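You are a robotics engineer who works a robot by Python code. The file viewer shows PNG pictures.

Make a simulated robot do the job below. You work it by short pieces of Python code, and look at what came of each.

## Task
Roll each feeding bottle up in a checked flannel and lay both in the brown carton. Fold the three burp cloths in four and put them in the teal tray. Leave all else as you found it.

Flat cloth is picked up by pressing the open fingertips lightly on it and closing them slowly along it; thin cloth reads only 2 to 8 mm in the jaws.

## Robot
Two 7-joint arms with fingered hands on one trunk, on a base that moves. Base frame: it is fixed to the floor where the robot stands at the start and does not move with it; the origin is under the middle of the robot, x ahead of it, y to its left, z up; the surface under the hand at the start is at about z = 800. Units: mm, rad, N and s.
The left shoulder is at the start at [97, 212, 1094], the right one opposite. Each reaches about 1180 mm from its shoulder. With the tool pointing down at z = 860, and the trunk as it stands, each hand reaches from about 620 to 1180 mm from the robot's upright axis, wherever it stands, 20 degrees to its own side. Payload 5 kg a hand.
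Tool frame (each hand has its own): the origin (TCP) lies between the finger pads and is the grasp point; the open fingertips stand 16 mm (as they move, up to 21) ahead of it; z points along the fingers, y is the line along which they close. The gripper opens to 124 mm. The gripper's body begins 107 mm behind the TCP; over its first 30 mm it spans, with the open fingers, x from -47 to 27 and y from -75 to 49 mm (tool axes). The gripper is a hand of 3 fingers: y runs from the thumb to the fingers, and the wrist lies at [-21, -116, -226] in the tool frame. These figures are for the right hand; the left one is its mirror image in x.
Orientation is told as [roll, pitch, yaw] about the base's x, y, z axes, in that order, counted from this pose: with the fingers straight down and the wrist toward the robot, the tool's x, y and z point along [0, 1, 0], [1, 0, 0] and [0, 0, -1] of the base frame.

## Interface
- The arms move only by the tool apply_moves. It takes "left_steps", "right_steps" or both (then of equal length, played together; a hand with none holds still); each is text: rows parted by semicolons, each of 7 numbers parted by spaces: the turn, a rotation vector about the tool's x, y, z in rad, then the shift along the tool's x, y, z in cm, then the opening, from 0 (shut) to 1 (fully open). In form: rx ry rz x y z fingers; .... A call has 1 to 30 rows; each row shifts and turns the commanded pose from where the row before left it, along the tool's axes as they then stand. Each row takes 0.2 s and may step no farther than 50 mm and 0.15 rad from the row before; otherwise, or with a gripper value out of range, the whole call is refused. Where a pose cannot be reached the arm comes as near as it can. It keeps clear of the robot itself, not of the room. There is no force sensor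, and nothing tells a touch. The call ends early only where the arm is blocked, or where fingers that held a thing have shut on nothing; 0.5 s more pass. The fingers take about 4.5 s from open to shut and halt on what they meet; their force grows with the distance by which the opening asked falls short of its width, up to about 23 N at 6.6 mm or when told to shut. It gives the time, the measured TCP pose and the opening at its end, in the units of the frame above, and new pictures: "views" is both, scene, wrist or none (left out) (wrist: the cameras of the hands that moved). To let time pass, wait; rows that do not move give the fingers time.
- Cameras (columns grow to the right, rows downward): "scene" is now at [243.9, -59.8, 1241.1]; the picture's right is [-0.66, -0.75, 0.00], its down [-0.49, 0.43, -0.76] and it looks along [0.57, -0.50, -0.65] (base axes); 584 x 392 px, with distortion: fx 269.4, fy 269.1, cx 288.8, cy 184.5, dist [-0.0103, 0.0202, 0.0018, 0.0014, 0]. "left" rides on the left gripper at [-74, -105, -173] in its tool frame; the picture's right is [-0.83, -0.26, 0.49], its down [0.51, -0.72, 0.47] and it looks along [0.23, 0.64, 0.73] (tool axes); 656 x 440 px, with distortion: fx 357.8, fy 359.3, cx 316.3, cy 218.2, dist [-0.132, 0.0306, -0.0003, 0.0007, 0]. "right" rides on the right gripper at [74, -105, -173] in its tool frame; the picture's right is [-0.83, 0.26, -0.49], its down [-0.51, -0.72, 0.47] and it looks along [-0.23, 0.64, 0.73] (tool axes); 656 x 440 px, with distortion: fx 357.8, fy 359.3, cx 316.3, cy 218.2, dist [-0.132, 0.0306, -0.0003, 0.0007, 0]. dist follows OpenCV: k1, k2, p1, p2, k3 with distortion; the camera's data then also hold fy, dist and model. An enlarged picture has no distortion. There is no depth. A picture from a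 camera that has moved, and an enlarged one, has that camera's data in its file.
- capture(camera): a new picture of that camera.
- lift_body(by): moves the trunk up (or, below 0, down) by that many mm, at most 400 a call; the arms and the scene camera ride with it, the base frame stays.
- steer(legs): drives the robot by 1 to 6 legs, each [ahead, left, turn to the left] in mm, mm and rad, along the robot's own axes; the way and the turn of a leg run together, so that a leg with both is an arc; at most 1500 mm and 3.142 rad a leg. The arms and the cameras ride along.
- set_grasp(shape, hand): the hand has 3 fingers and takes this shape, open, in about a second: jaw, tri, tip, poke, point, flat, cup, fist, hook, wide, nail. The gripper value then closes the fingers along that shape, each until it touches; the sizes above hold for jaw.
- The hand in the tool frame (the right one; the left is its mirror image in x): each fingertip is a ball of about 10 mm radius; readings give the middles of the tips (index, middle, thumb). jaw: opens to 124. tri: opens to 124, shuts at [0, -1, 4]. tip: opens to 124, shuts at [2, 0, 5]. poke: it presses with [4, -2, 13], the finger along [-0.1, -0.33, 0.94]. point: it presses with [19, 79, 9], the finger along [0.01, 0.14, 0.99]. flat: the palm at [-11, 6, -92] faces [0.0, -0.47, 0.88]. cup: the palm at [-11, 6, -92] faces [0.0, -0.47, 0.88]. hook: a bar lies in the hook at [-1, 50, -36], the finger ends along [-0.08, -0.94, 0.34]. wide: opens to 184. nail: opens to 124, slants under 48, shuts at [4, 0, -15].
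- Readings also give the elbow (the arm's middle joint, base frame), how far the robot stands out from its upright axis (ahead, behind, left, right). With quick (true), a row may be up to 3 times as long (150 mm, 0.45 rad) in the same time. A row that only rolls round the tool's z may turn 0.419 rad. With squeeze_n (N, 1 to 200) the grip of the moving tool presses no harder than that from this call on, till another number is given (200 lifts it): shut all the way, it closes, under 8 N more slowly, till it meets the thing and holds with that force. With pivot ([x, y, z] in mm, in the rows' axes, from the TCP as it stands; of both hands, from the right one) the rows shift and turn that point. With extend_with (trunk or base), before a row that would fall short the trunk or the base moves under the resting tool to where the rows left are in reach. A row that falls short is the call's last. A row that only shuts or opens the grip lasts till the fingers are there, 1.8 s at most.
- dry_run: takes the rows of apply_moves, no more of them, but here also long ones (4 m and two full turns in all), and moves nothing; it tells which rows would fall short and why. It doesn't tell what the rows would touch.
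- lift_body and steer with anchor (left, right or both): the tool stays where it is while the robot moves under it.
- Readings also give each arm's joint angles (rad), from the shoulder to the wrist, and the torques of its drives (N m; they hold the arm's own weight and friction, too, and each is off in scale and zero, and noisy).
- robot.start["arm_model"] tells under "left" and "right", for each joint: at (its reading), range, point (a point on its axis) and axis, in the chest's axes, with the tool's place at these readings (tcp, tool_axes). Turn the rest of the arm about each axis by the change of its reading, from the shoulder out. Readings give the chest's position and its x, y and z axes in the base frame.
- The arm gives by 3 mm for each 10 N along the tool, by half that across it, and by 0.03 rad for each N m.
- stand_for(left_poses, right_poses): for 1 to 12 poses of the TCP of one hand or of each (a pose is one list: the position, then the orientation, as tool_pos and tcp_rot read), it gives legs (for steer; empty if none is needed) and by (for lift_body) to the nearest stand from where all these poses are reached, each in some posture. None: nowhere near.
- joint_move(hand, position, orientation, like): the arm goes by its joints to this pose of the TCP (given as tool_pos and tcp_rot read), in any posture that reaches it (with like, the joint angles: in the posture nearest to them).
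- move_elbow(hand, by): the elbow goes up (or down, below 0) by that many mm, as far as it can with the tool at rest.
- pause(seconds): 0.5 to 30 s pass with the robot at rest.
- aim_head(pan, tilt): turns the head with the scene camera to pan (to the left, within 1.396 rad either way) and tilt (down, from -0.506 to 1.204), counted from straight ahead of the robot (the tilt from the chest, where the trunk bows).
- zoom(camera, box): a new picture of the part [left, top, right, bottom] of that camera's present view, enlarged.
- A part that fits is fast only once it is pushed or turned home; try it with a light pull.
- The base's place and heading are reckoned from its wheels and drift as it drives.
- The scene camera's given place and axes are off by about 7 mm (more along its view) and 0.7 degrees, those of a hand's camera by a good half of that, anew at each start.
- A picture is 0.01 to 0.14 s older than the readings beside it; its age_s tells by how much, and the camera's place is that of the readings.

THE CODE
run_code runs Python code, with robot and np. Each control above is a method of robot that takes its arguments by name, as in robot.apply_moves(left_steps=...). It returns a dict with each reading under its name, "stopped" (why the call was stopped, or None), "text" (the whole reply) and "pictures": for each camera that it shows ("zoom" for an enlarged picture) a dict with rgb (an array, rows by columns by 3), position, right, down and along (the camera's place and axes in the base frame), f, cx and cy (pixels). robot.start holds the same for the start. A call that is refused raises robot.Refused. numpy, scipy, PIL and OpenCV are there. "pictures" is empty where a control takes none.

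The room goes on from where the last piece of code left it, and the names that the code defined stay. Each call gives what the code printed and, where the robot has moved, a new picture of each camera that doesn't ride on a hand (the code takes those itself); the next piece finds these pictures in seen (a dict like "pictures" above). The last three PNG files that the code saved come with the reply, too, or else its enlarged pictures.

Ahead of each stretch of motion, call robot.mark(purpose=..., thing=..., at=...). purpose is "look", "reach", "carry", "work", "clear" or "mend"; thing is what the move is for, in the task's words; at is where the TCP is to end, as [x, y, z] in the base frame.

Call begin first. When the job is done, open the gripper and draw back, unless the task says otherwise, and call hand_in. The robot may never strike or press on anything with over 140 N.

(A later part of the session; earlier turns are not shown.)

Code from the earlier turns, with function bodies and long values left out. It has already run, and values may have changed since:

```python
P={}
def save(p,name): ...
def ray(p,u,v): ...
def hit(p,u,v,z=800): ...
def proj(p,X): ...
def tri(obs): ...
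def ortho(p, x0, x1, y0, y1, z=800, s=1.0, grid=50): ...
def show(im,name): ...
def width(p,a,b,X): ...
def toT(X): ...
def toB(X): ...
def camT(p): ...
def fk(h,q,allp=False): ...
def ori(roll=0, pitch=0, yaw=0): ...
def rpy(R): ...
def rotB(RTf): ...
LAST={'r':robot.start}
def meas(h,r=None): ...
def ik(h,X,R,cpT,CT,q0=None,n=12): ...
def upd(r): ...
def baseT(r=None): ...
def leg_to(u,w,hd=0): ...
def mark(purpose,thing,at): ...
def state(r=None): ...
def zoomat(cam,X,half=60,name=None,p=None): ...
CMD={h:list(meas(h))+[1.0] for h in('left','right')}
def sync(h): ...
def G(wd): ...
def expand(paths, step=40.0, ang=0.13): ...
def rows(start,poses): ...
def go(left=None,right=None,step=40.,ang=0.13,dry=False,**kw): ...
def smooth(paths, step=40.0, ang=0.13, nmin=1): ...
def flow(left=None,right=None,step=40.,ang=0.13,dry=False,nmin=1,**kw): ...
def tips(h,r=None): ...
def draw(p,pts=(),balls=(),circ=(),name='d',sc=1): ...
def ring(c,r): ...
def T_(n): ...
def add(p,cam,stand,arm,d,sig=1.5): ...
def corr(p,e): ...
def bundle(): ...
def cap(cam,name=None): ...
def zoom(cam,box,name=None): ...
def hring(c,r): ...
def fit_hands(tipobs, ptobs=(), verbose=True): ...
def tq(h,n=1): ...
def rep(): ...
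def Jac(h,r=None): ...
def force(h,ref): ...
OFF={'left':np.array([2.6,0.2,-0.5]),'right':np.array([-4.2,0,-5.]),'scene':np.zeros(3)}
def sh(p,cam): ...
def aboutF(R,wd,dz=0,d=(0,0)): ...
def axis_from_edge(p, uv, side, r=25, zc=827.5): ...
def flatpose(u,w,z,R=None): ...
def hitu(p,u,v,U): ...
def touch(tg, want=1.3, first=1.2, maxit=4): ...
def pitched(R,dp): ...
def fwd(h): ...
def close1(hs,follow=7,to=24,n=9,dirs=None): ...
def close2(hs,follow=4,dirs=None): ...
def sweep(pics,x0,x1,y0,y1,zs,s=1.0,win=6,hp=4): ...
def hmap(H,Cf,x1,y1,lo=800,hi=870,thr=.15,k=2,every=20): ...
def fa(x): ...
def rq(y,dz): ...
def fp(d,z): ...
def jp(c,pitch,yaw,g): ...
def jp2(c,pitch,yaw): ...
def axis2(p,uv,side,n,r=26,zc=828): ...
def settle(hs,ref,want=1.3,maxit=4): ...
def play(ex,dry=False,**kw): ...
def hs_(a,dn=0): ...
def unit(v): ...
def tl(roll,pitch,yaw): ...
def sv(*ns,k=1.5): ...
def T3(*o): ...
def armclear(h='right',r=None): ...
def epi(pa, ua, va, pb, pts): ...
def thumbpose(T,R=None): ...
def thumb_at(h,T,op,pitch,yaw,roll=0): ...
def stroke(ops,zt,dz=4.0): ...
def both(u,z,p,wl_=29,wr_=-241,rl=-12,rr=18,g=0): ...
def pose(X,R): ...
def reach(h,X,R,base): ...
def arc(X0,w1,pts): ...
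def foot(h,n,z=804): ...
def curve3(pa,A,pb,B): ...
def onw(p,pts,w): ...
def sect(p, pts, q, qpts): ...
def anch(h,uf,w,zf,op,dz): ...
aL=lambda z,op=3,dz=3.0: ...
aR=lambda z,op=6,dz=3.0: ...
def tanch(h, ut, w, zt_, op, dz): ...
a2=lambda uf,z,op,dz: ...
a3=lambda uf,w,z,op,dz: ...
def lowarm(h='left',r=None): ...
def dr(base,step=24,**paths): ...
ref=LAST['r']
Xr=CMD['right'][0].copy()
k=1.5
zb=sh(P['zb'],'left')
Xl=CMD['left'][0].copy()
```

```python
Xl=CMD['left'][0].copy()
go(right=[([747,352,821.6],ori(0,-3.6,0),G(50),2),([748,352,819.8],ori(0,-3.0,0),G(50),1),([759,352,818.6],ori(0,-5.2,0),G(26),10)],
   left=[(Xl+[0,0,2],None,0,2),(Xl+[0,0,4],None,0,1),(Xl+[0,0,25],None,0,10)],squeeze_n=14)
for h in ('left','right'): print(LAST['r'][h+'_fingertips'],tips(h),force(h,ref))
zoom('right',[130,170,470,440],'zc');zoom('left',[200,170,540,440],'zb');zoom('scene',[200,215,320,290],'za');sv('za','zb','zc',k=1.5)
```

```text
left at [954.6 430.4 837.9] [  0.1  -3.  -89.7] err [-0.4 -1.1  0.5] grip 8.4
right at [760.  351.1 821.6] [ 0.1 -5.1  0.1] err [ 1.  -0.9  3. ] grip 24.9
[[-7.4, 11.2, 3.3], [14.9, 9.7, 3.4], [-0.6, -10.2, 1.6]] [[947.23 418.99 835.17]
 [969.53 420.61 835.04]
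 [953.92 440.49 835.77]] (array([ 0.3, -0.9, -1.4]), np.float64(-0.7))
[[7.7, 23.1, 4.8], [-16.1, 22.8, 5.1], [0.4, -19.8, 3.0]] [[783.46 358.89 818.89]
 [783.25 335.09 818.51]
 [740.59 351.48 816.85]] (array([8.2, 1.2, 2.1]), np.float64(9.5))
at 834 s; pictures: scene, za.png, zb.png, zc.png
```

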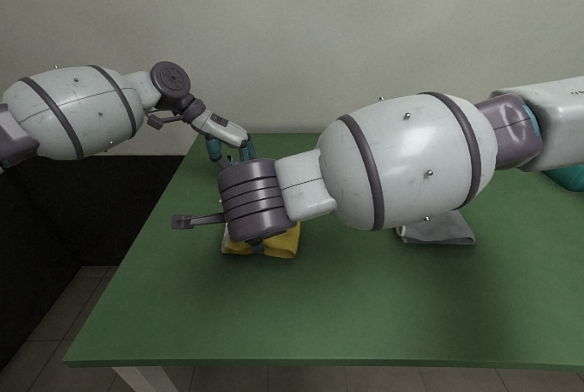

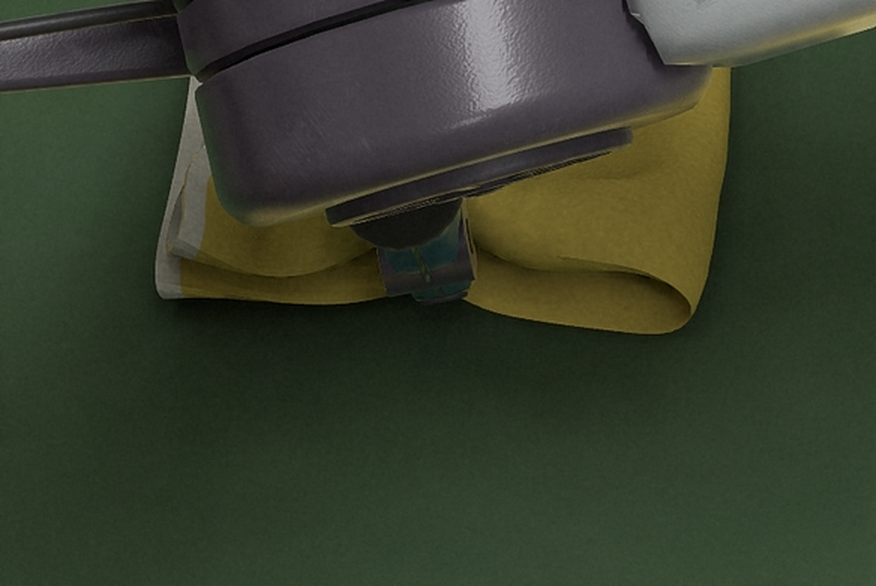

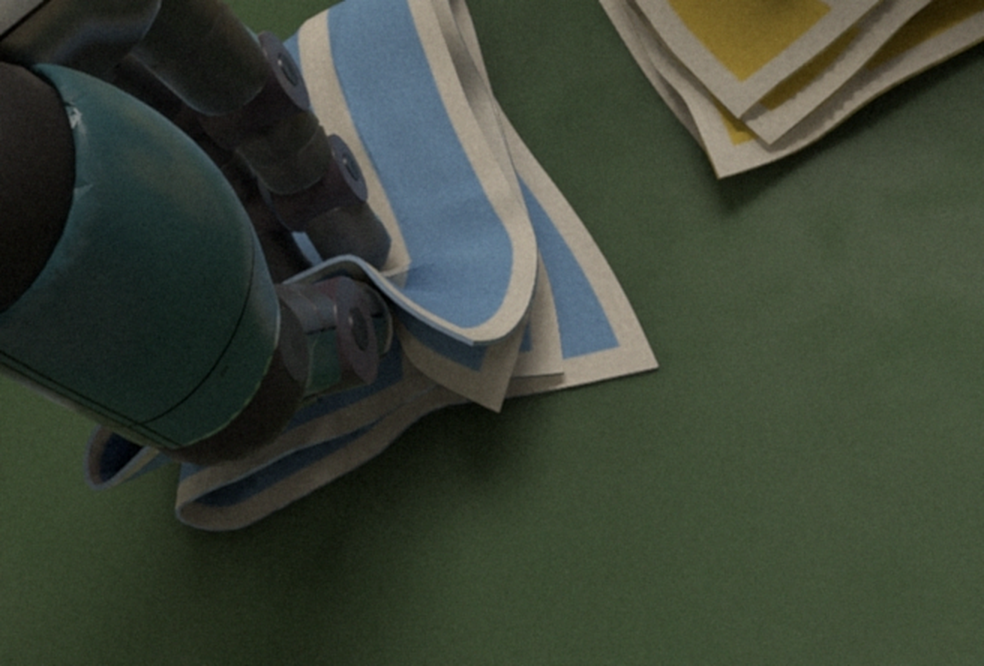

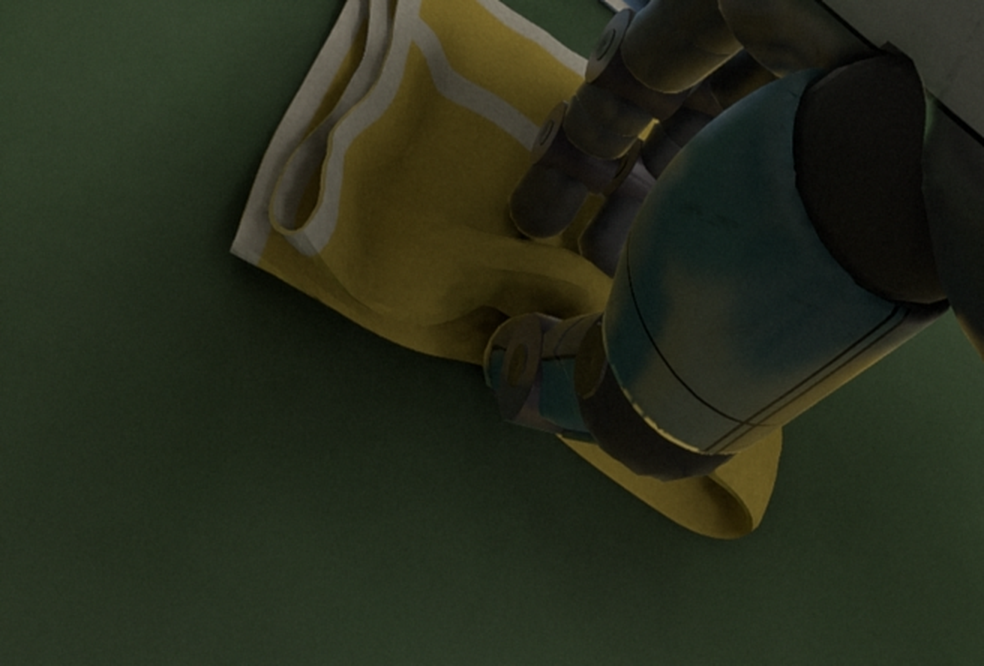

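```python
k=1.5;zb=sh(P['zb'],'left')
print([hit(zb,u/k,v/k,803).round() for u,v in[(658,368),(510,396),(420,420),(330,480),(230,530)]])
X=CMD['right'][0].copy()
go(right=[(X+[1,0,0.4],ori(0,-3.4,0),G(24),1),(X+[9,0,0.0],ori(0,-4.2,0),0,8),(X+[9,0,0.0],None,0,2)],squeeze_n=14)
print(LAST['r']['right_fingertips'],tips('right'),force('right',ref))
go(right=[(X+[9,0,2.0],None,0,3)],squeeze_n=16)
go(right=[(X+[9,0,26],None,0,4)])
print(LAST['r']['right_fingertips'])
zoom('right',[130,170,470,440],'zc');zoom('left',[400,80,656,270],'zb');zoom('scene',[200,215,320,290],'za');sv('za','zb','zc',k=1.5)
```

```text
[array([896., 471., 803.]), array([932., 462., 803.]), array([957., 457., 803.]), array([987., 461., 803.]), array([1021.,  462.,  803.])]
right at [768.5 350.9 820.7] [ 0.2 -4.3  0.1] err [ 0.5 -1.1  2.1] grip 11.6
[[7.6, 11.1, 2.4], [-15.7, 12.0, 3.0], [-0.5, -9.8, 1.4]] [[779.69 358.56 819.16]
 [780.67 335.26 818.56]
 [758.79 350.42 818.57]] (array([2.7, 0.6, 1.7]), np.float64(4.2))
right at [768.2 351.1 821.5] [ 0.1 -4.2  0.1] err [ 0.2 -0.9  0.9] grip 11.0
right at [768.4 351.1 844.2] [ 0.1 -4.1  0. ] err [ 0.4 -0.9 -0.4] grip 10.7
[[7.9, 10.9, 3.8], [-15.7, 12.0, 3.0], [-0.5, -9.8, 1.4]]
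at 838 s; pictures: scene, za.png, zb.png, zc.png
```

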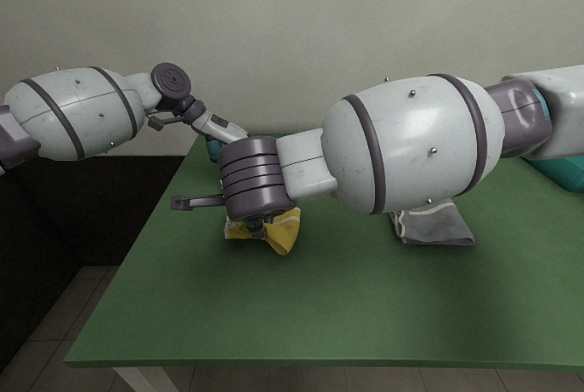

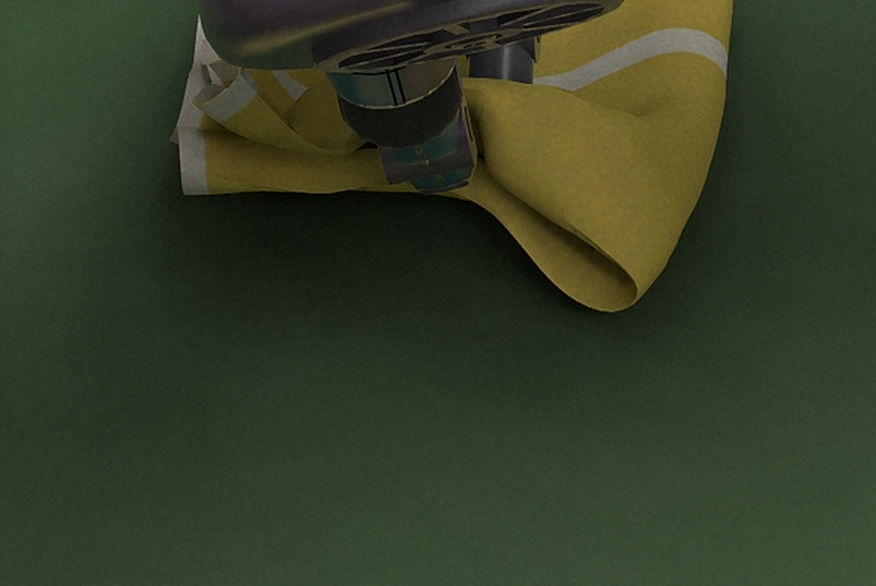

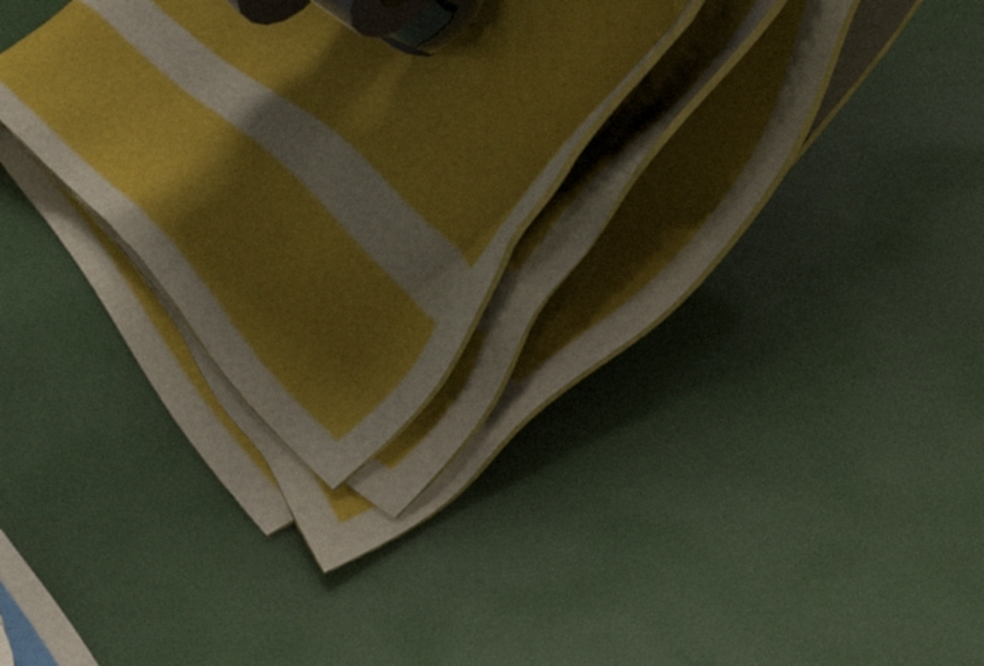

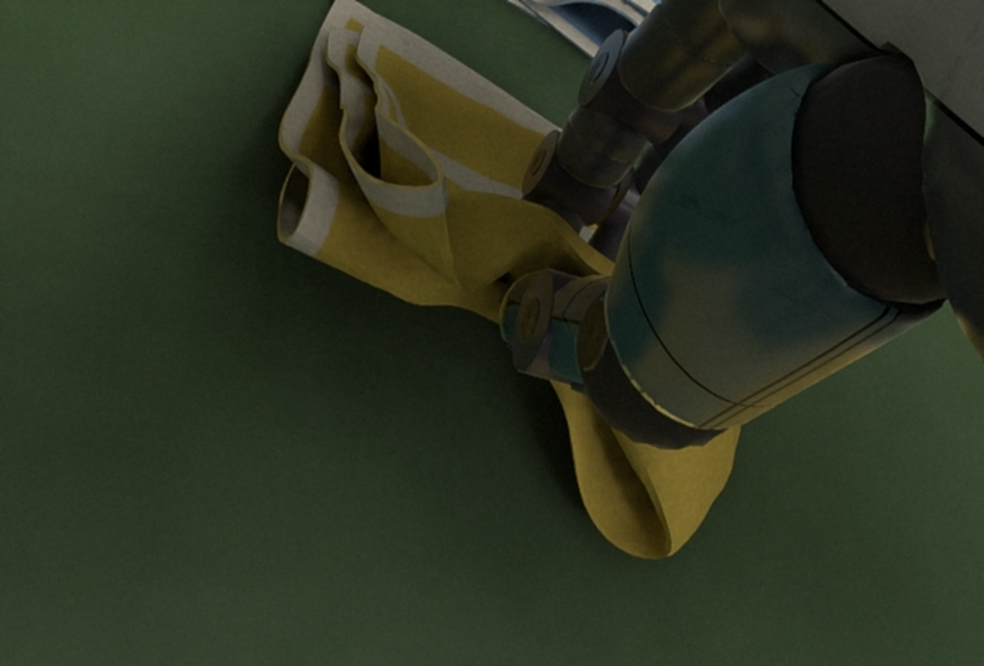

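```python
k=1.5;za=P['za'];zc=sh(P['zc'],'right')
print('yellow lower tube end',T3((za,183,194),(zc,281,240)),'spine end',T3((za,618,311),(zc,660,558)))
mark('mend','folded blue burp cloth, lower half missed',[957,433,814])
ref=LAST['r'];RL=ori(0,-2.3,-90)
go(left=[([956,432,834],RL,G(20),3),([957,434,832],RL,G(52),5),([957,434,821],RL,G(52),2)],squeeze_n=14)
print(touch({'left':([957,434],814.5,RL)},want=2.0,first=1.8))
print(LAST['r']['left_fingertips'],tips('left'))
zoom('left',[200,170,540,440],'zb');zoom('right',[230,60,430,200],'zc');sv('zb','zc',k=1.5)
```

```text
yellow lower tube end (array([731.67, 415.45, 849.57]), [1.0, 1.0]) spine end (array([713.55, 299.97, 827.3 ]), [1.1, 1.1])
left at [956.7 432.7 821.2] [  0.1  -2.5 -89.7] err [-0.3 -1.3  0.2] grip 50.2
left at [956.8 432.8 814.9] [  0.2  -2.4 -89.7] err [-0.2 -1.2  2.2] grip 51.3
   left z 814.9 err 2.2 F 4.4
{'left': np.float64(814.8999999999999)}
[[-7.6, 36.3, 4.8], [16.7, 35.4, 4.8], [0.7, -35.6, 4.4]] [[949.34 396.32 811.6 ]
 [973.63 397.33 811.66]
 [957.32 468.21 809.01]]
at 843 s; pictures: scene, zc.png, zb.png, zc.png
```

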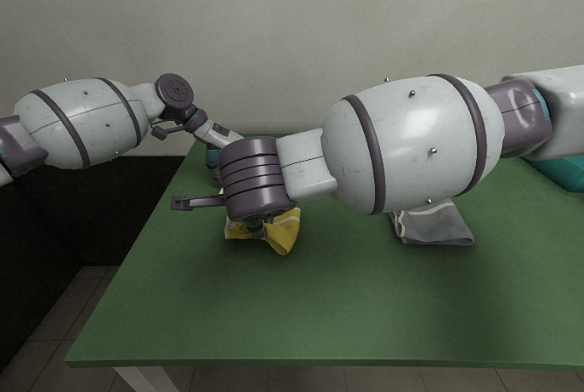

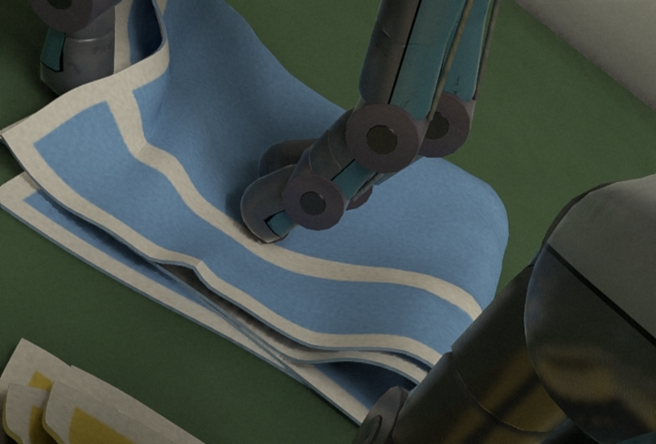

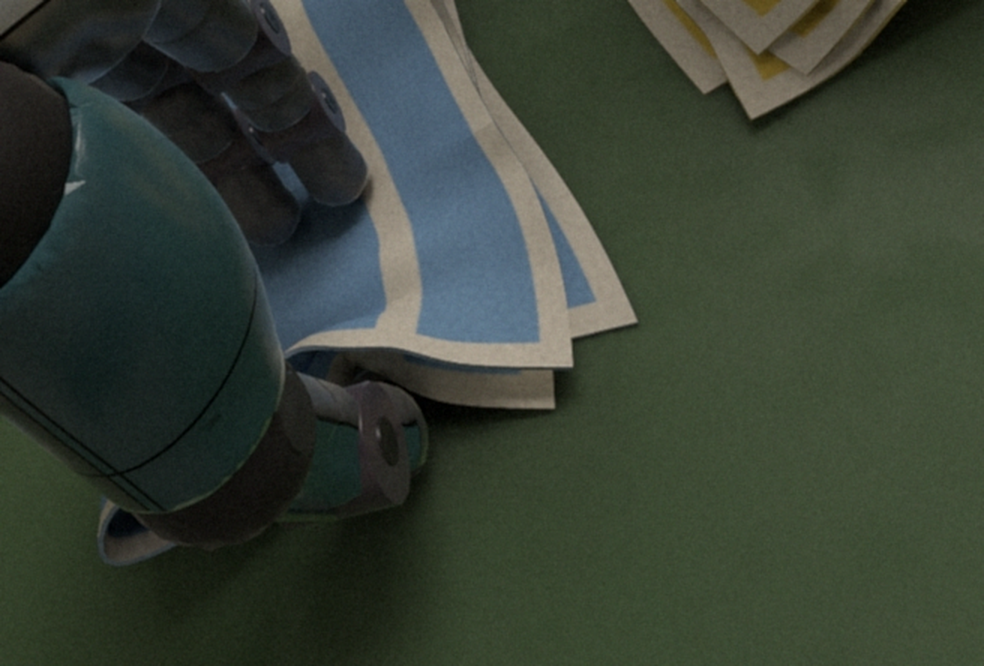

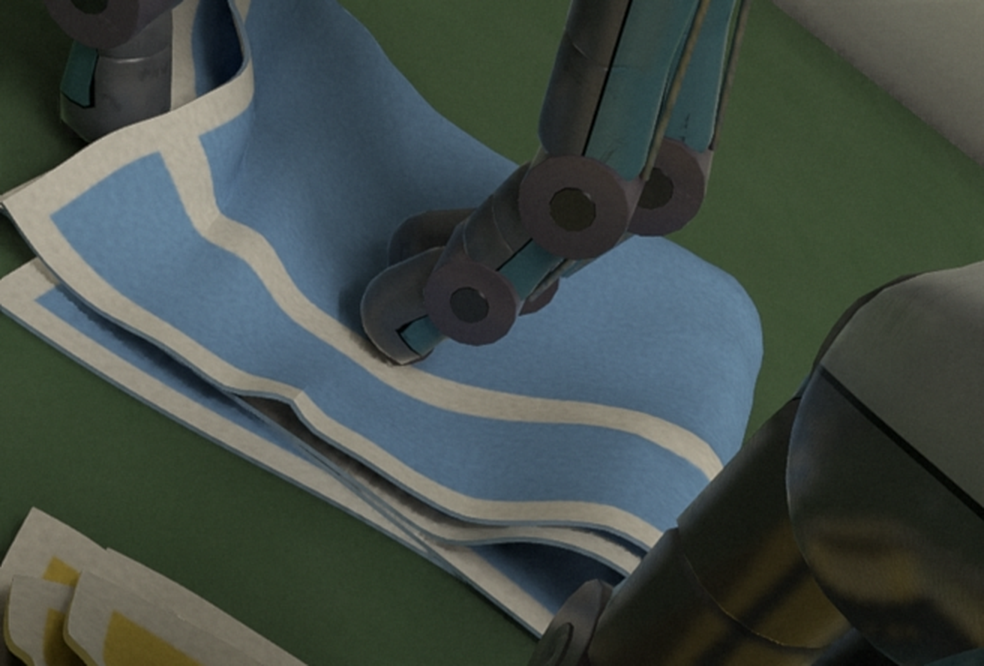

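```python
X=CMD['left'][0].copy()
go(left=[(X+[0,-11,-0.9],ori(0,-3.6,-90),G(26),10)],squeeze_n=14)
print(LAST['r']['left_fingertips'],tips('left'),force('left',ref))
zoom('left',[200,170,540,440],'zb');zoom('right',[200,30,430,200],'zc');sv('zb','zc',k=1.5)
```

```text
left at [956.4 421.8 813.2] [  0.2  -3.4 -89.7] err [-0.6 -1.2  1.4] grip 20.9
[[-8.6, 16.1, 4.2], [16.6, 20.4, 4.2], [-1.5, -13.0, 1.4]] [[947.93 405.39 809.93]
 [973.15 401.24 810.26]
 [954.86 434.65 811.03]] (array([0.1, 0.8, 2.5]), np.float64(2.0))
at 846 s; pictures: scene, zc.png, zb.png, zc.png
```

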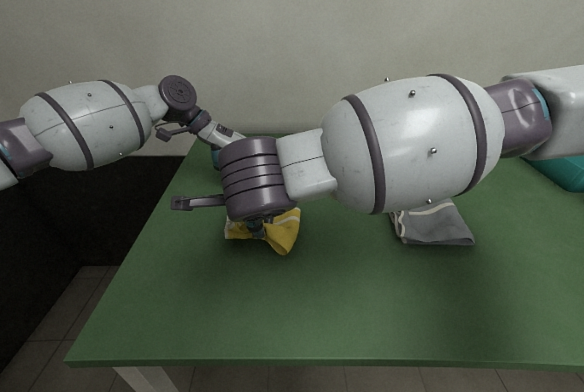

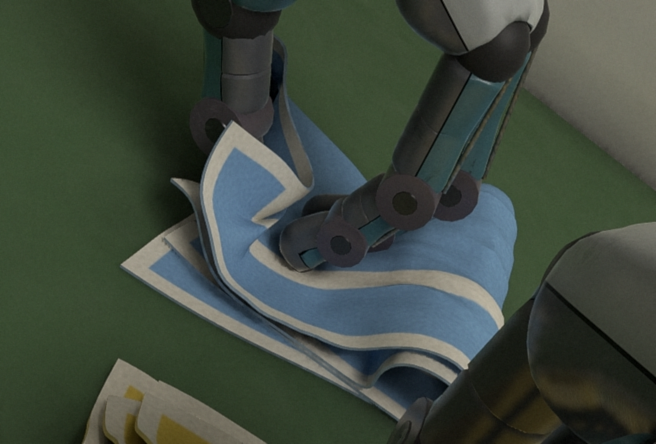

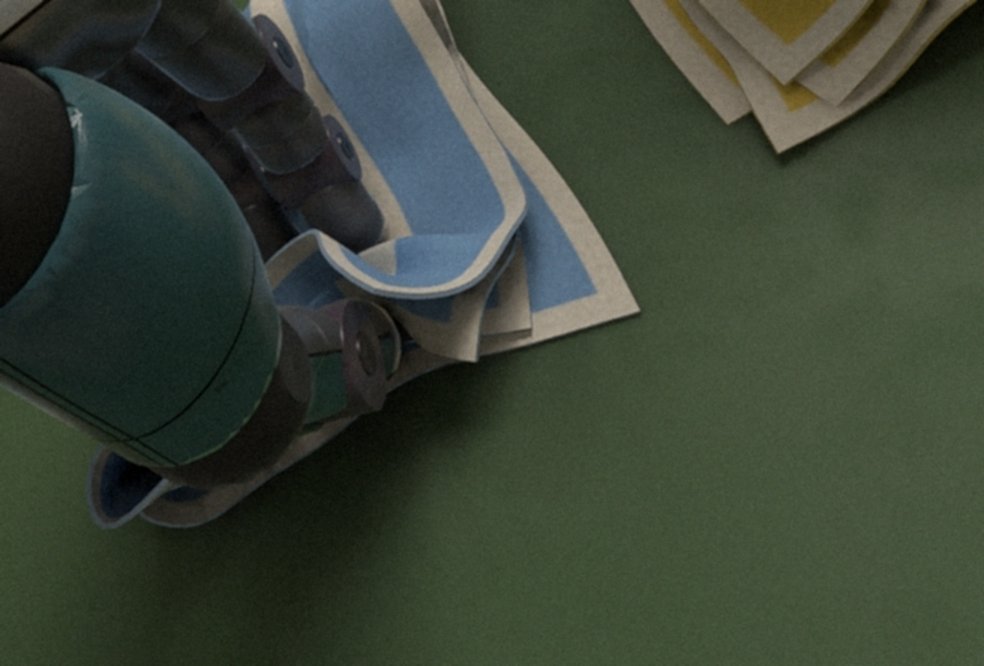

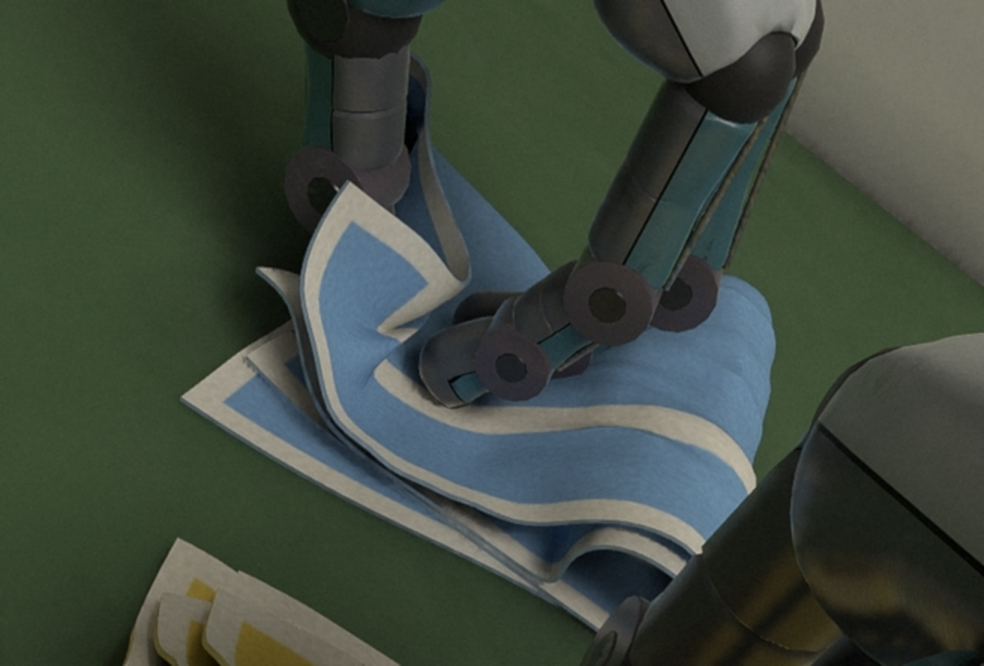

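```python
mark('mend','folded blue burp cloth, lower half slid',[957,433,815])
def lp(wf,op,zt_,dz,u=957,yaw=-90):
    # left hand, yaw -90: fingers at w=wf, thumb told z=zt_, fingers dz above the thumb
    s=10.8+0.495*op;p=-np.degrees(np.arcsin((dz+1.4)/(2*s)));R=ori(0,p,yaw)
    T=np.array([u,wf+2*s,zt_]);return T-R@np.array([0,-s,3.2]),R,G(op)
go(left=[(*lp(403,14,809.0,2.5),1)]+[(*lp(403,o,809.0,3.0),1) for o in np.linspace(18,42,7)],squeeze_n=14)
print(LAST['r']['left_fingertips'],tips('left'),force('left',ref))
zoom('left',[200,170,540,440],'zb');zoom('right',[200,30,430,200],'zc');sv('zb','zc',k=1.5)
```

```text
left at [956.3 433.4 816. ] [ -0.1  -4.1 -89.8] err [-0.7 -1.5  1.6] grip 45.2
[[-8.2, 30.8, 4.8], [16.0, 30.0, 4.9], [-0.3, -36.5, 3.1]] [[948.17 402.32 813.41]
 [972.36 403.19 813.21]
 [955.84 469.59 810.32]] (array([ 0.3, -0.9,  2.3]), np.float64(2.9))
at 848 s; pictures: scene, zc.png, zb.png, zc.png
```

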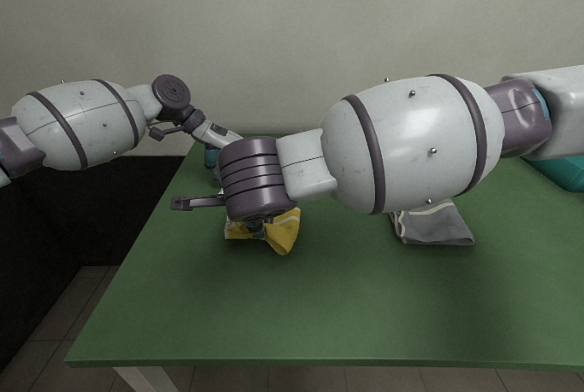

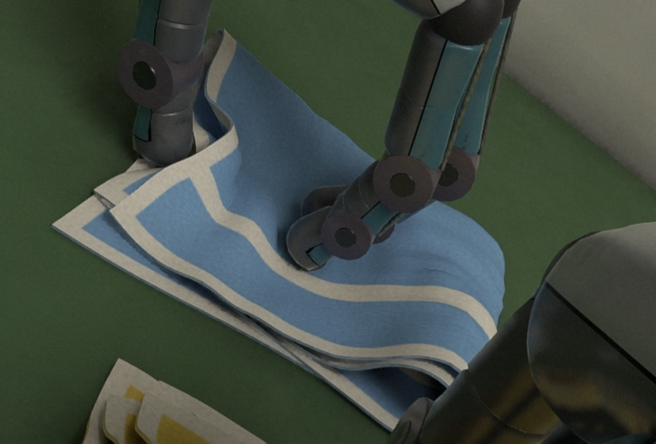

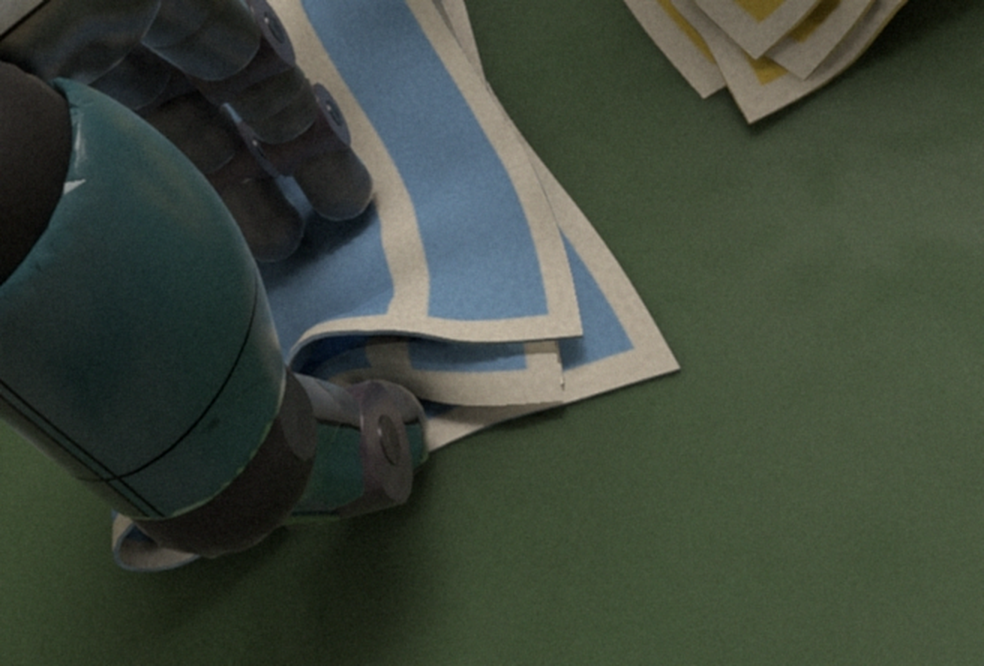

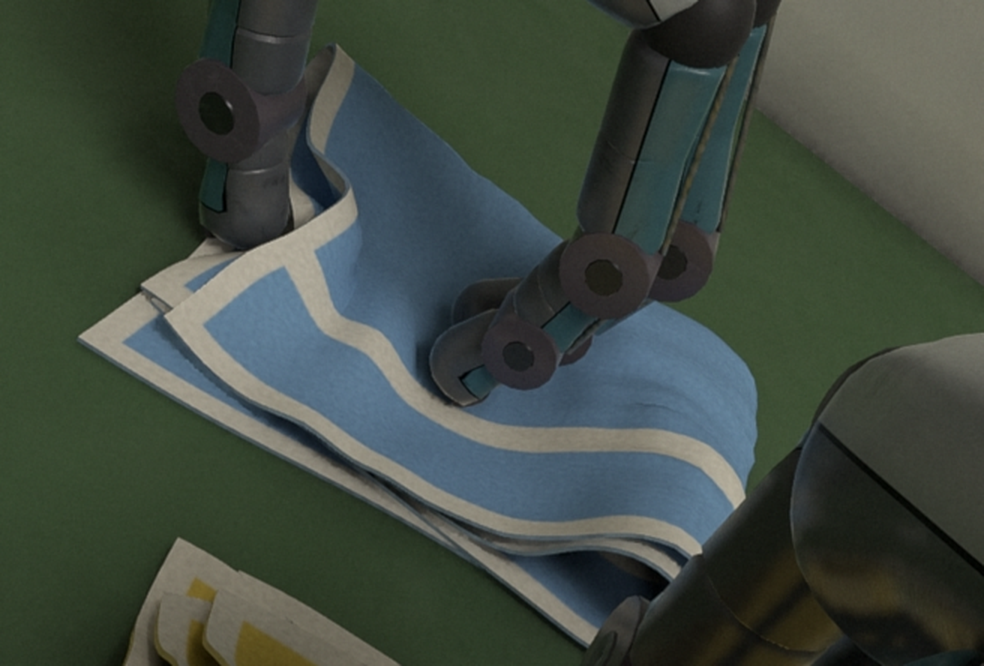

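```python
go(left=[(*lp(402,43,806.6,0.2),2)],squeeze_n=20)
print(LAST['r']['left_fingertips'],tips('left'),force('left',ref))
go(left=[(*lp(404+(43-o)*.12,o,806.2-(43-o)*.03,0.0+(43-o)*.03),1) for o in np.linspace(41,22,8)],squeeze_n=20)
print(LAST['r']['left_fingertips'],tips('left'),force('left',ref))
zoom('left',[200,170,540,440],'zb');zoom('right',[200,30,430,200],'zc');sv('zb','zc',k=1.5)
```

```text
left at [956.  432.5 814.4] [  0.   -1.6 -89.8] err [-1.  -1.7  3.8] grip 30.2
[[-8.5, 22.7, 4.1], [15.6, 24.3, 5.4], [0.1, -23.6, 3.2]] [[947.6  409.66 810.94]
 [971.71 408.11 809.68]
 [956.04 456.   810.54]] (array([-0.3, -0.7,  4.6]), np.float64(5.0))
left at [956.5 427.5 813.3] [  0.2  -2.6 -89.7] err [-0.5 -0.9  3.5] grip 17.7
[[-8.1, 13.9, 2.9], [15.9, 16.5, 4.9], [-0.4, -10.7, 1.1]] [[948.46 413.46 811.  ]
 [972.48 410.9  809.19]
 [956.02 438.15 811.72]] (array([ 0.3, -0.4,  5.9]), np.float64(6.2))
at 852 s; pictures: scene, zc.png, zb.png, zc.png
```

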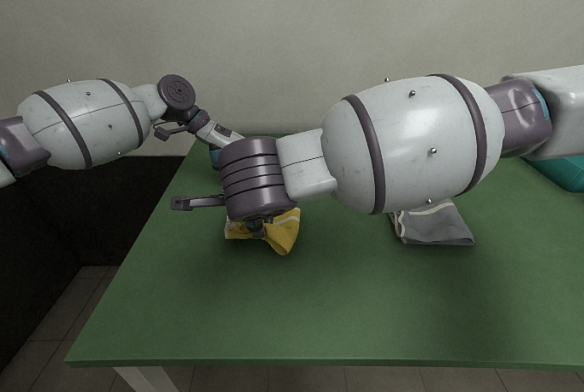

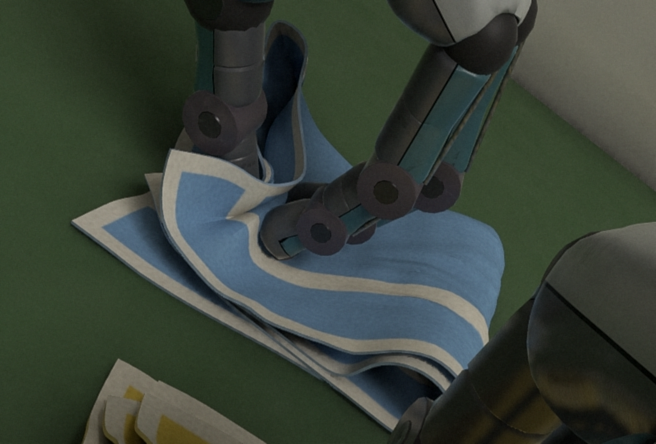

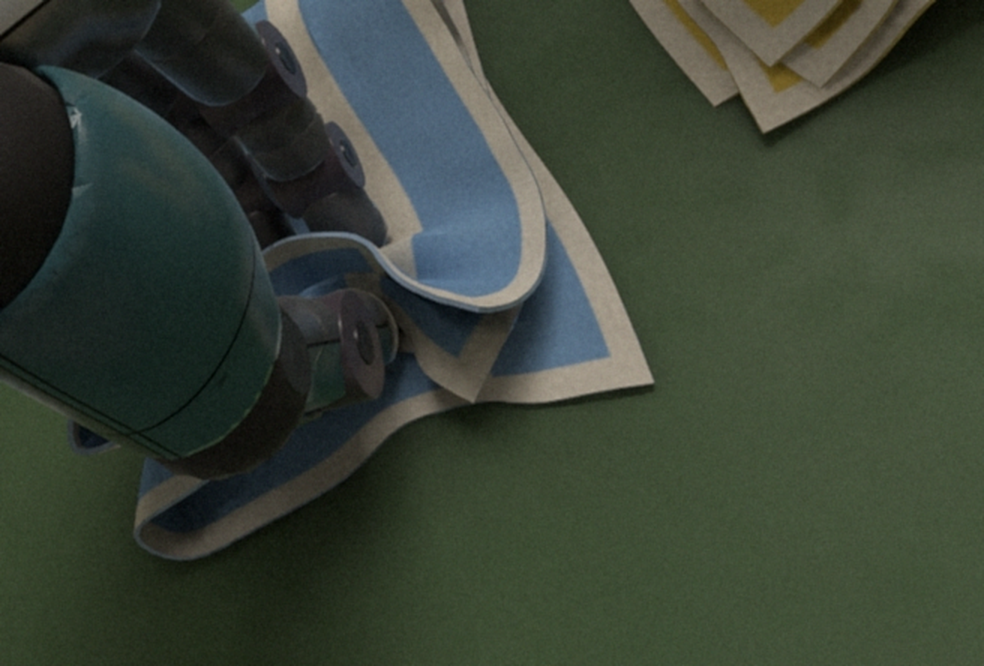

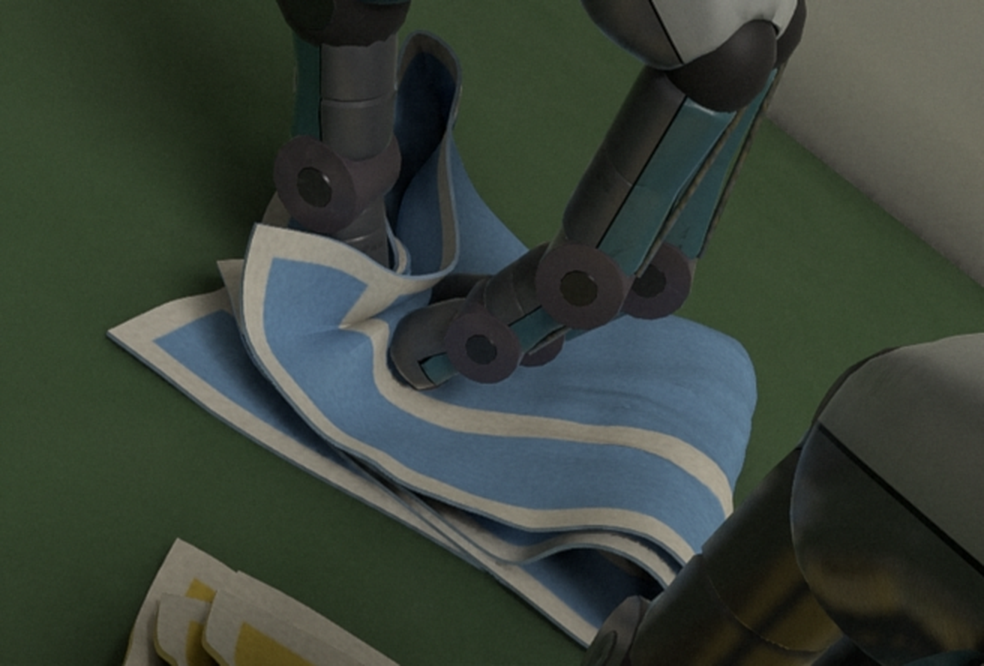

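```python
mark('mend','folded blue burp cloth, grip at the folded side instead',[990,402,865])
go(left=[(*lp(408,22,809.0,3.0),2),(*lp(406,36,813,3.0),3),(*lp(405,50,824,2.0),3)],squeeze_n=14)
flow(left=[([962,438,858],ori(0,-2,-84),G(54)),([978,420,872],ori(0,-1,-45),G(54)),([992,402,868],ori(0,0,0),G(54))],step=25,ang=.14)
state();print(lowarm(),LAST['r']['right_fingertips'])
zoom('left',[200,150,600,440],'zb');zoom('right',[200,0,430,200],'zc');sv('zb','zc',k=1.6)
```

```text
left at [956.2 439.5 828.8] [  0.2  -2.9 -89.7] err [-0.8 -1.3 -0.1] grip 47.3
left at [991.7 401.1 868.4] [ 0.  -0.3  0. ] err [-0.3 -0.9  0.4] grip 53.1
left [991.7 401.1 868.4] [ 0.  -0.3  0. ] grip 53.1 jaw q [ 2.32  0.67 -1.76  1.68  1.07 -1.13  1.16] elbow [ 603.  769. 1144.]
right [768.3 351.5 844.2] [ 0.1 -4.1  0.1] grip 10.7 jaw q [ 2.33  0.46 -1.8   2.16  0.86 -1.49  1.8 ] elbow [ 651. -104. 1151.]
t 856.8 base (array([112.91, 283.01]), np.float64(-0.001402838989451649)) chest [ 193.  287. 1111.]
(208, array([ 603.,  769., 1144.])) [[7.9, 10.9, 3.8], [-15.7, 12.0, 3.0], [-0.5, -9.8, 1.4]]
at 857 s; pictures: scene, zc.png, zb.png, zc.png
```

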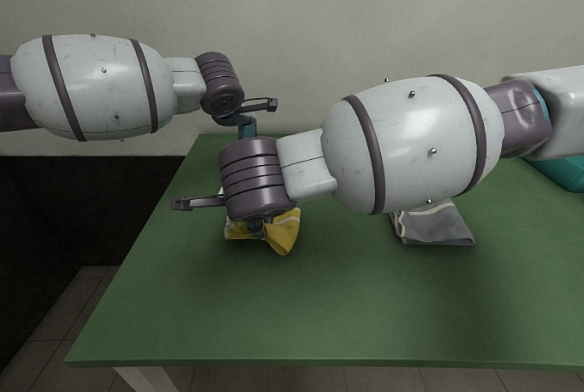

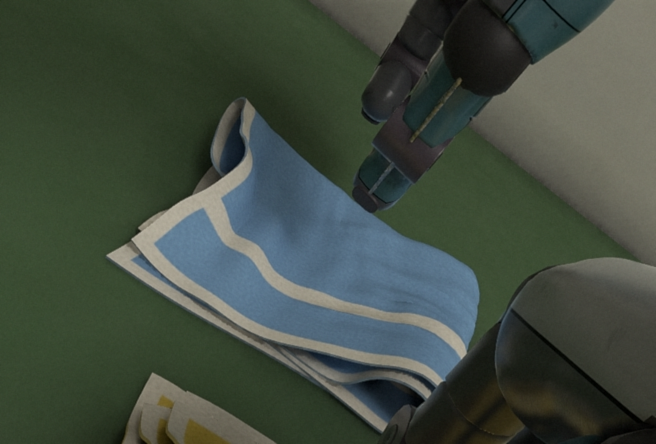

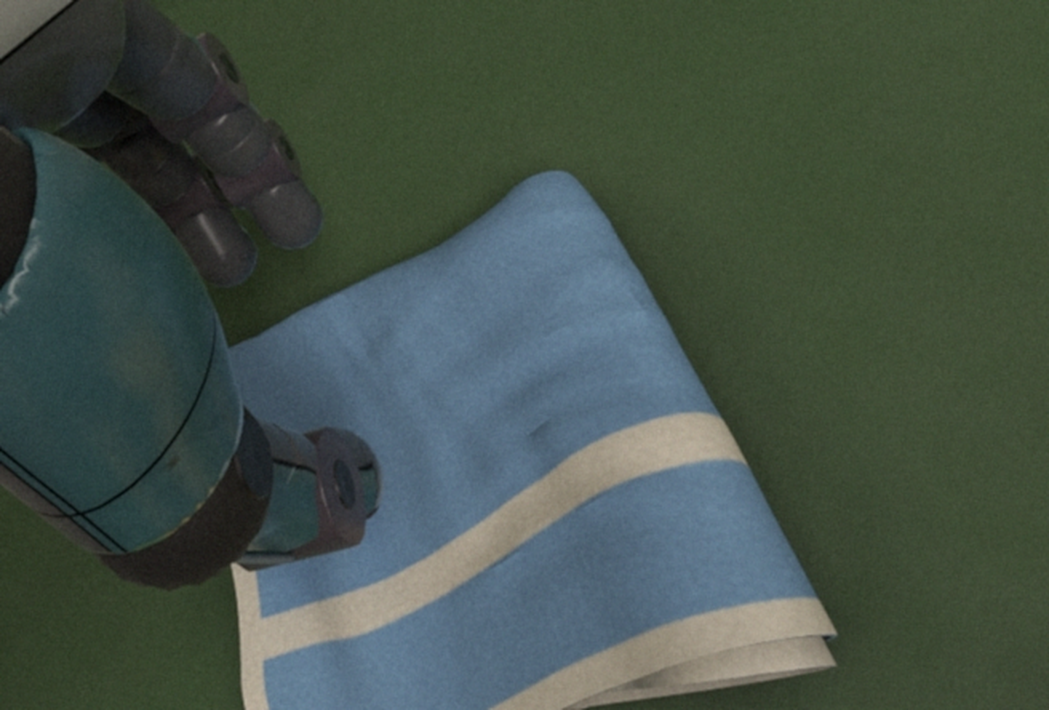

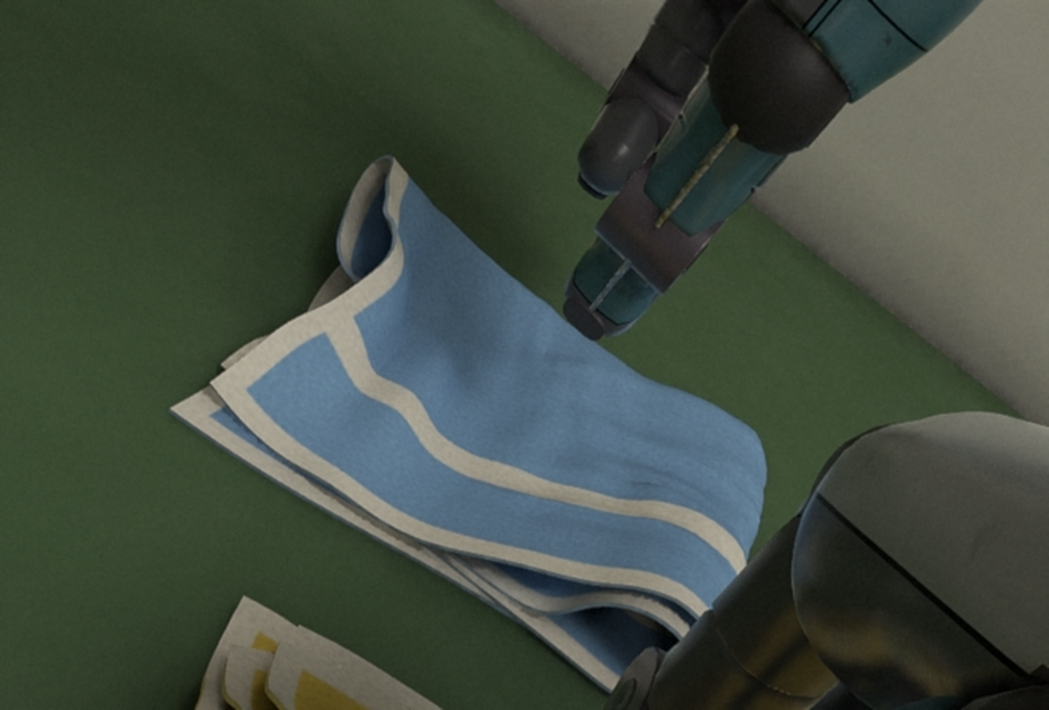

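```python
k=1.6;zb=sh(P['zb'],'left');zc=sh(P['zc'],'right')
for z in (812,822,832): print(z,[hit(zb,u/k,v/k,z).round() for u,v in[(232,346),(330,298),(440,245),(545,172)]])
print('spine',[hit(zb,u/k,v/k,822).round() for u,v in[(620,240),(720,415),(835,635)]],'left edge',hit(zb,240/k,650/k,818).round())
print('right cam: top corner',[hit(zc,388/k,157/k,z).round() for z in (830,845,860)],'L1',hit(zc,170/k,410/k,804).round())
print(tips('left')+OFF['left'])
```

```text
812 [array([1033.,  451.,  812.]), array([1031.,  409.,  812.]), array([1028.,  365.,  812.]), array([1033.,  324.,  812.])]
822 [array([1027.,  445.,  822.]), array([1025.,  405.,  822.]), array([1022.,  364.,  822.]), array([1027.,  324.,  822.])]
832 [array([1021.,  440.,  832.]), array([1019.,  401.,  832.]), array([1016.,  362.,  832.]), array([1021.,  324.,  832.])]
spine [array([995., 316., 822.]), array([943., 319., 822.]), array([896., 323., 822.])] left edge [939. 466. 818.]
right cam: top corner [array([1015.,  472.,  830.]), array([983., 468., 845.]), array([951., 464., 860.])] L1 [888. 476. 804.]
[[1029.87  393.06  863.78]
 [1030.76  417.86  862.88]
 [ 955.76  400.82  864.61]]
at 857 s; pictures: none, as the robot has not moved
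```

```python
mark('work','folded blue burp cloth, folded side',[1000,395,814])
ref=LAST['r'];RL=ori(0,-0.4,0)
go(left=[([1000.5,395,846],RL,G(57),2),([1000.5,395,825],RL,G(57),2)],squeeze_n=16)
go(left=[([1000.5,395,817],RL,None,1),([1000.5,395,811.2],RL,None,2)])
print(LAST['r']['left_fingertips'],tips('left'),force('left',ref))
zoom('left',[200,170,540,440],'zb');zoom('right',[200,0,430,200],'zc');sv('zb','zc',k=1.5)
```

```text
left at [1000.   393.7  825.1] [ 0.  -0.3  0.1] err [-0.5 -1.3  0.1] grip 56.0
left at [999.3 393.5 814.7] [ 0.  -0.2  0.1] err [-1.2 -1.5  3.5] grip 56.0
[[-7.8, 37.7, 5.0], [16.1, 36.8, 5.5], [-0.5, -38.7, 2.5]] [[1037.    385.78  809.81]
 [1036.04  409.68  809.31]
 [ 960.57  392.88  812.08]] (array([-0.6,  0.5,  5.1]), np.float64(4.5))
at 859 s; pictures: scene, zc.png, zb.png, zc.png
```

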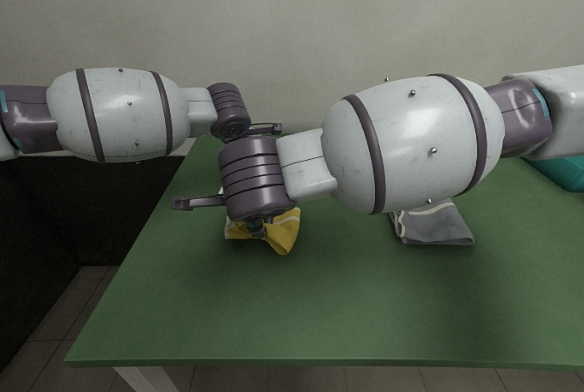

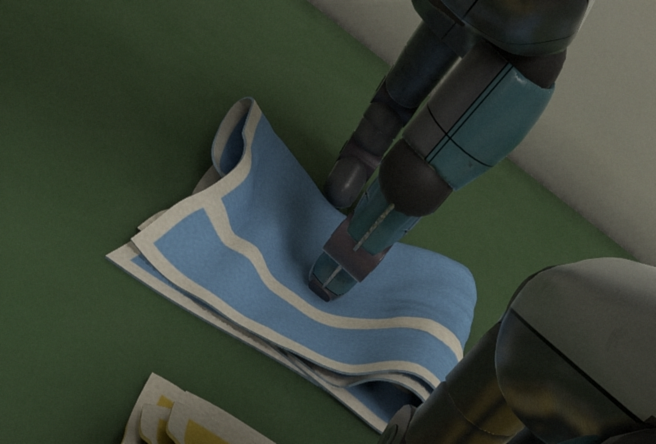

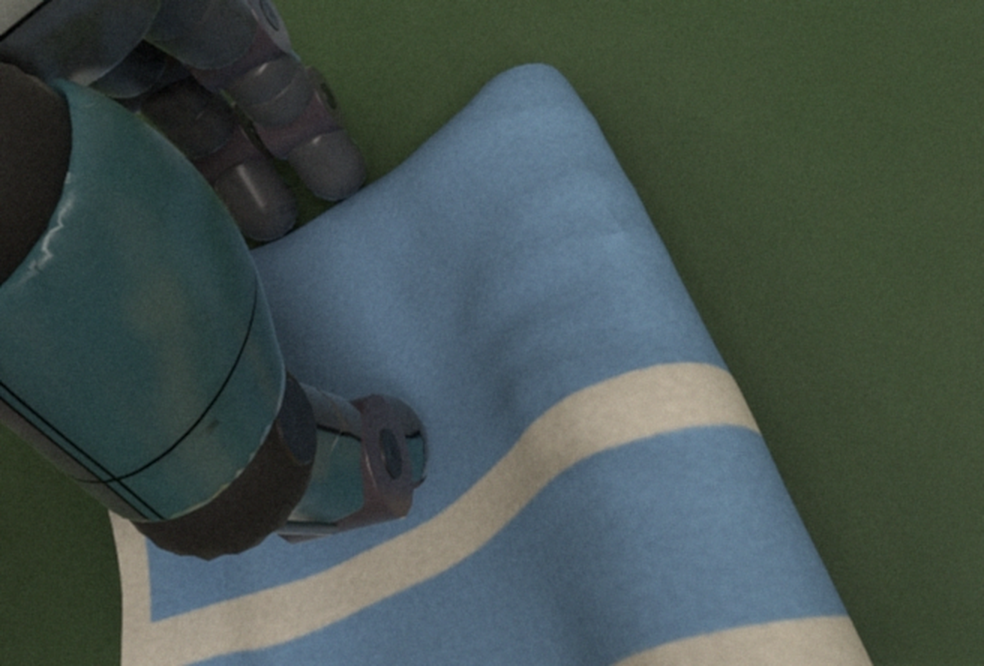

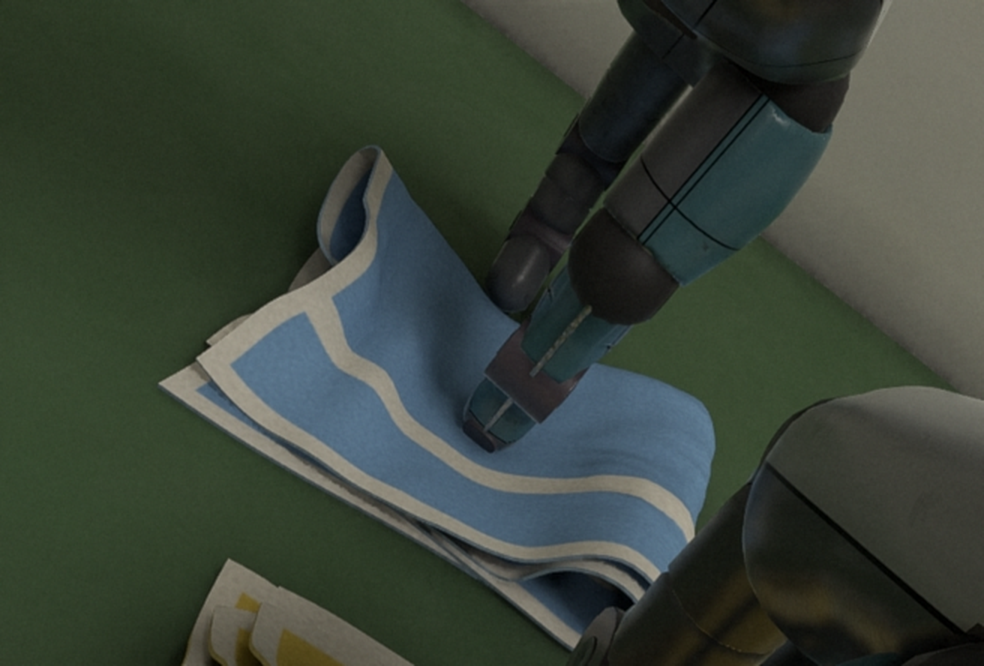

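```python
X=CMD['left'][0].copy()
go(left=[(X+[-1,0,-0.3],ori(0,0.2,0),G(56),1),(X+[-13,0,-0.9],ori(0,-0.6,0),G(28),10)],squeeze_n=18)
print(LAST['r']['left_fingertips'],tips('left'),force('left',ref))
zoom('left',[200,170,540,440],'zb');zoom('right',[200,0,430,200],'zc');sv('zb','zc',k=1.5)
```

```text
left at [986.9 393.9 812.4] [-0.1 -0.5  0.1] err [-0.6 -1.1  2.1] grip 24.9
[[-8.2, 17.3, 3.2], [15.9, 20.4, 2.1], [-1.2, -13.0, 0.9]] [[1004.25  385.77  809.37]
 [1007.3   409.88  810.45]
 [ 973.92  392.73  811.39]] (array([-0.9,  0.1,  5.7]), np.float64(5.0))
at 861 s; pictures: scene, zc.png, zb.png, zc.png
```

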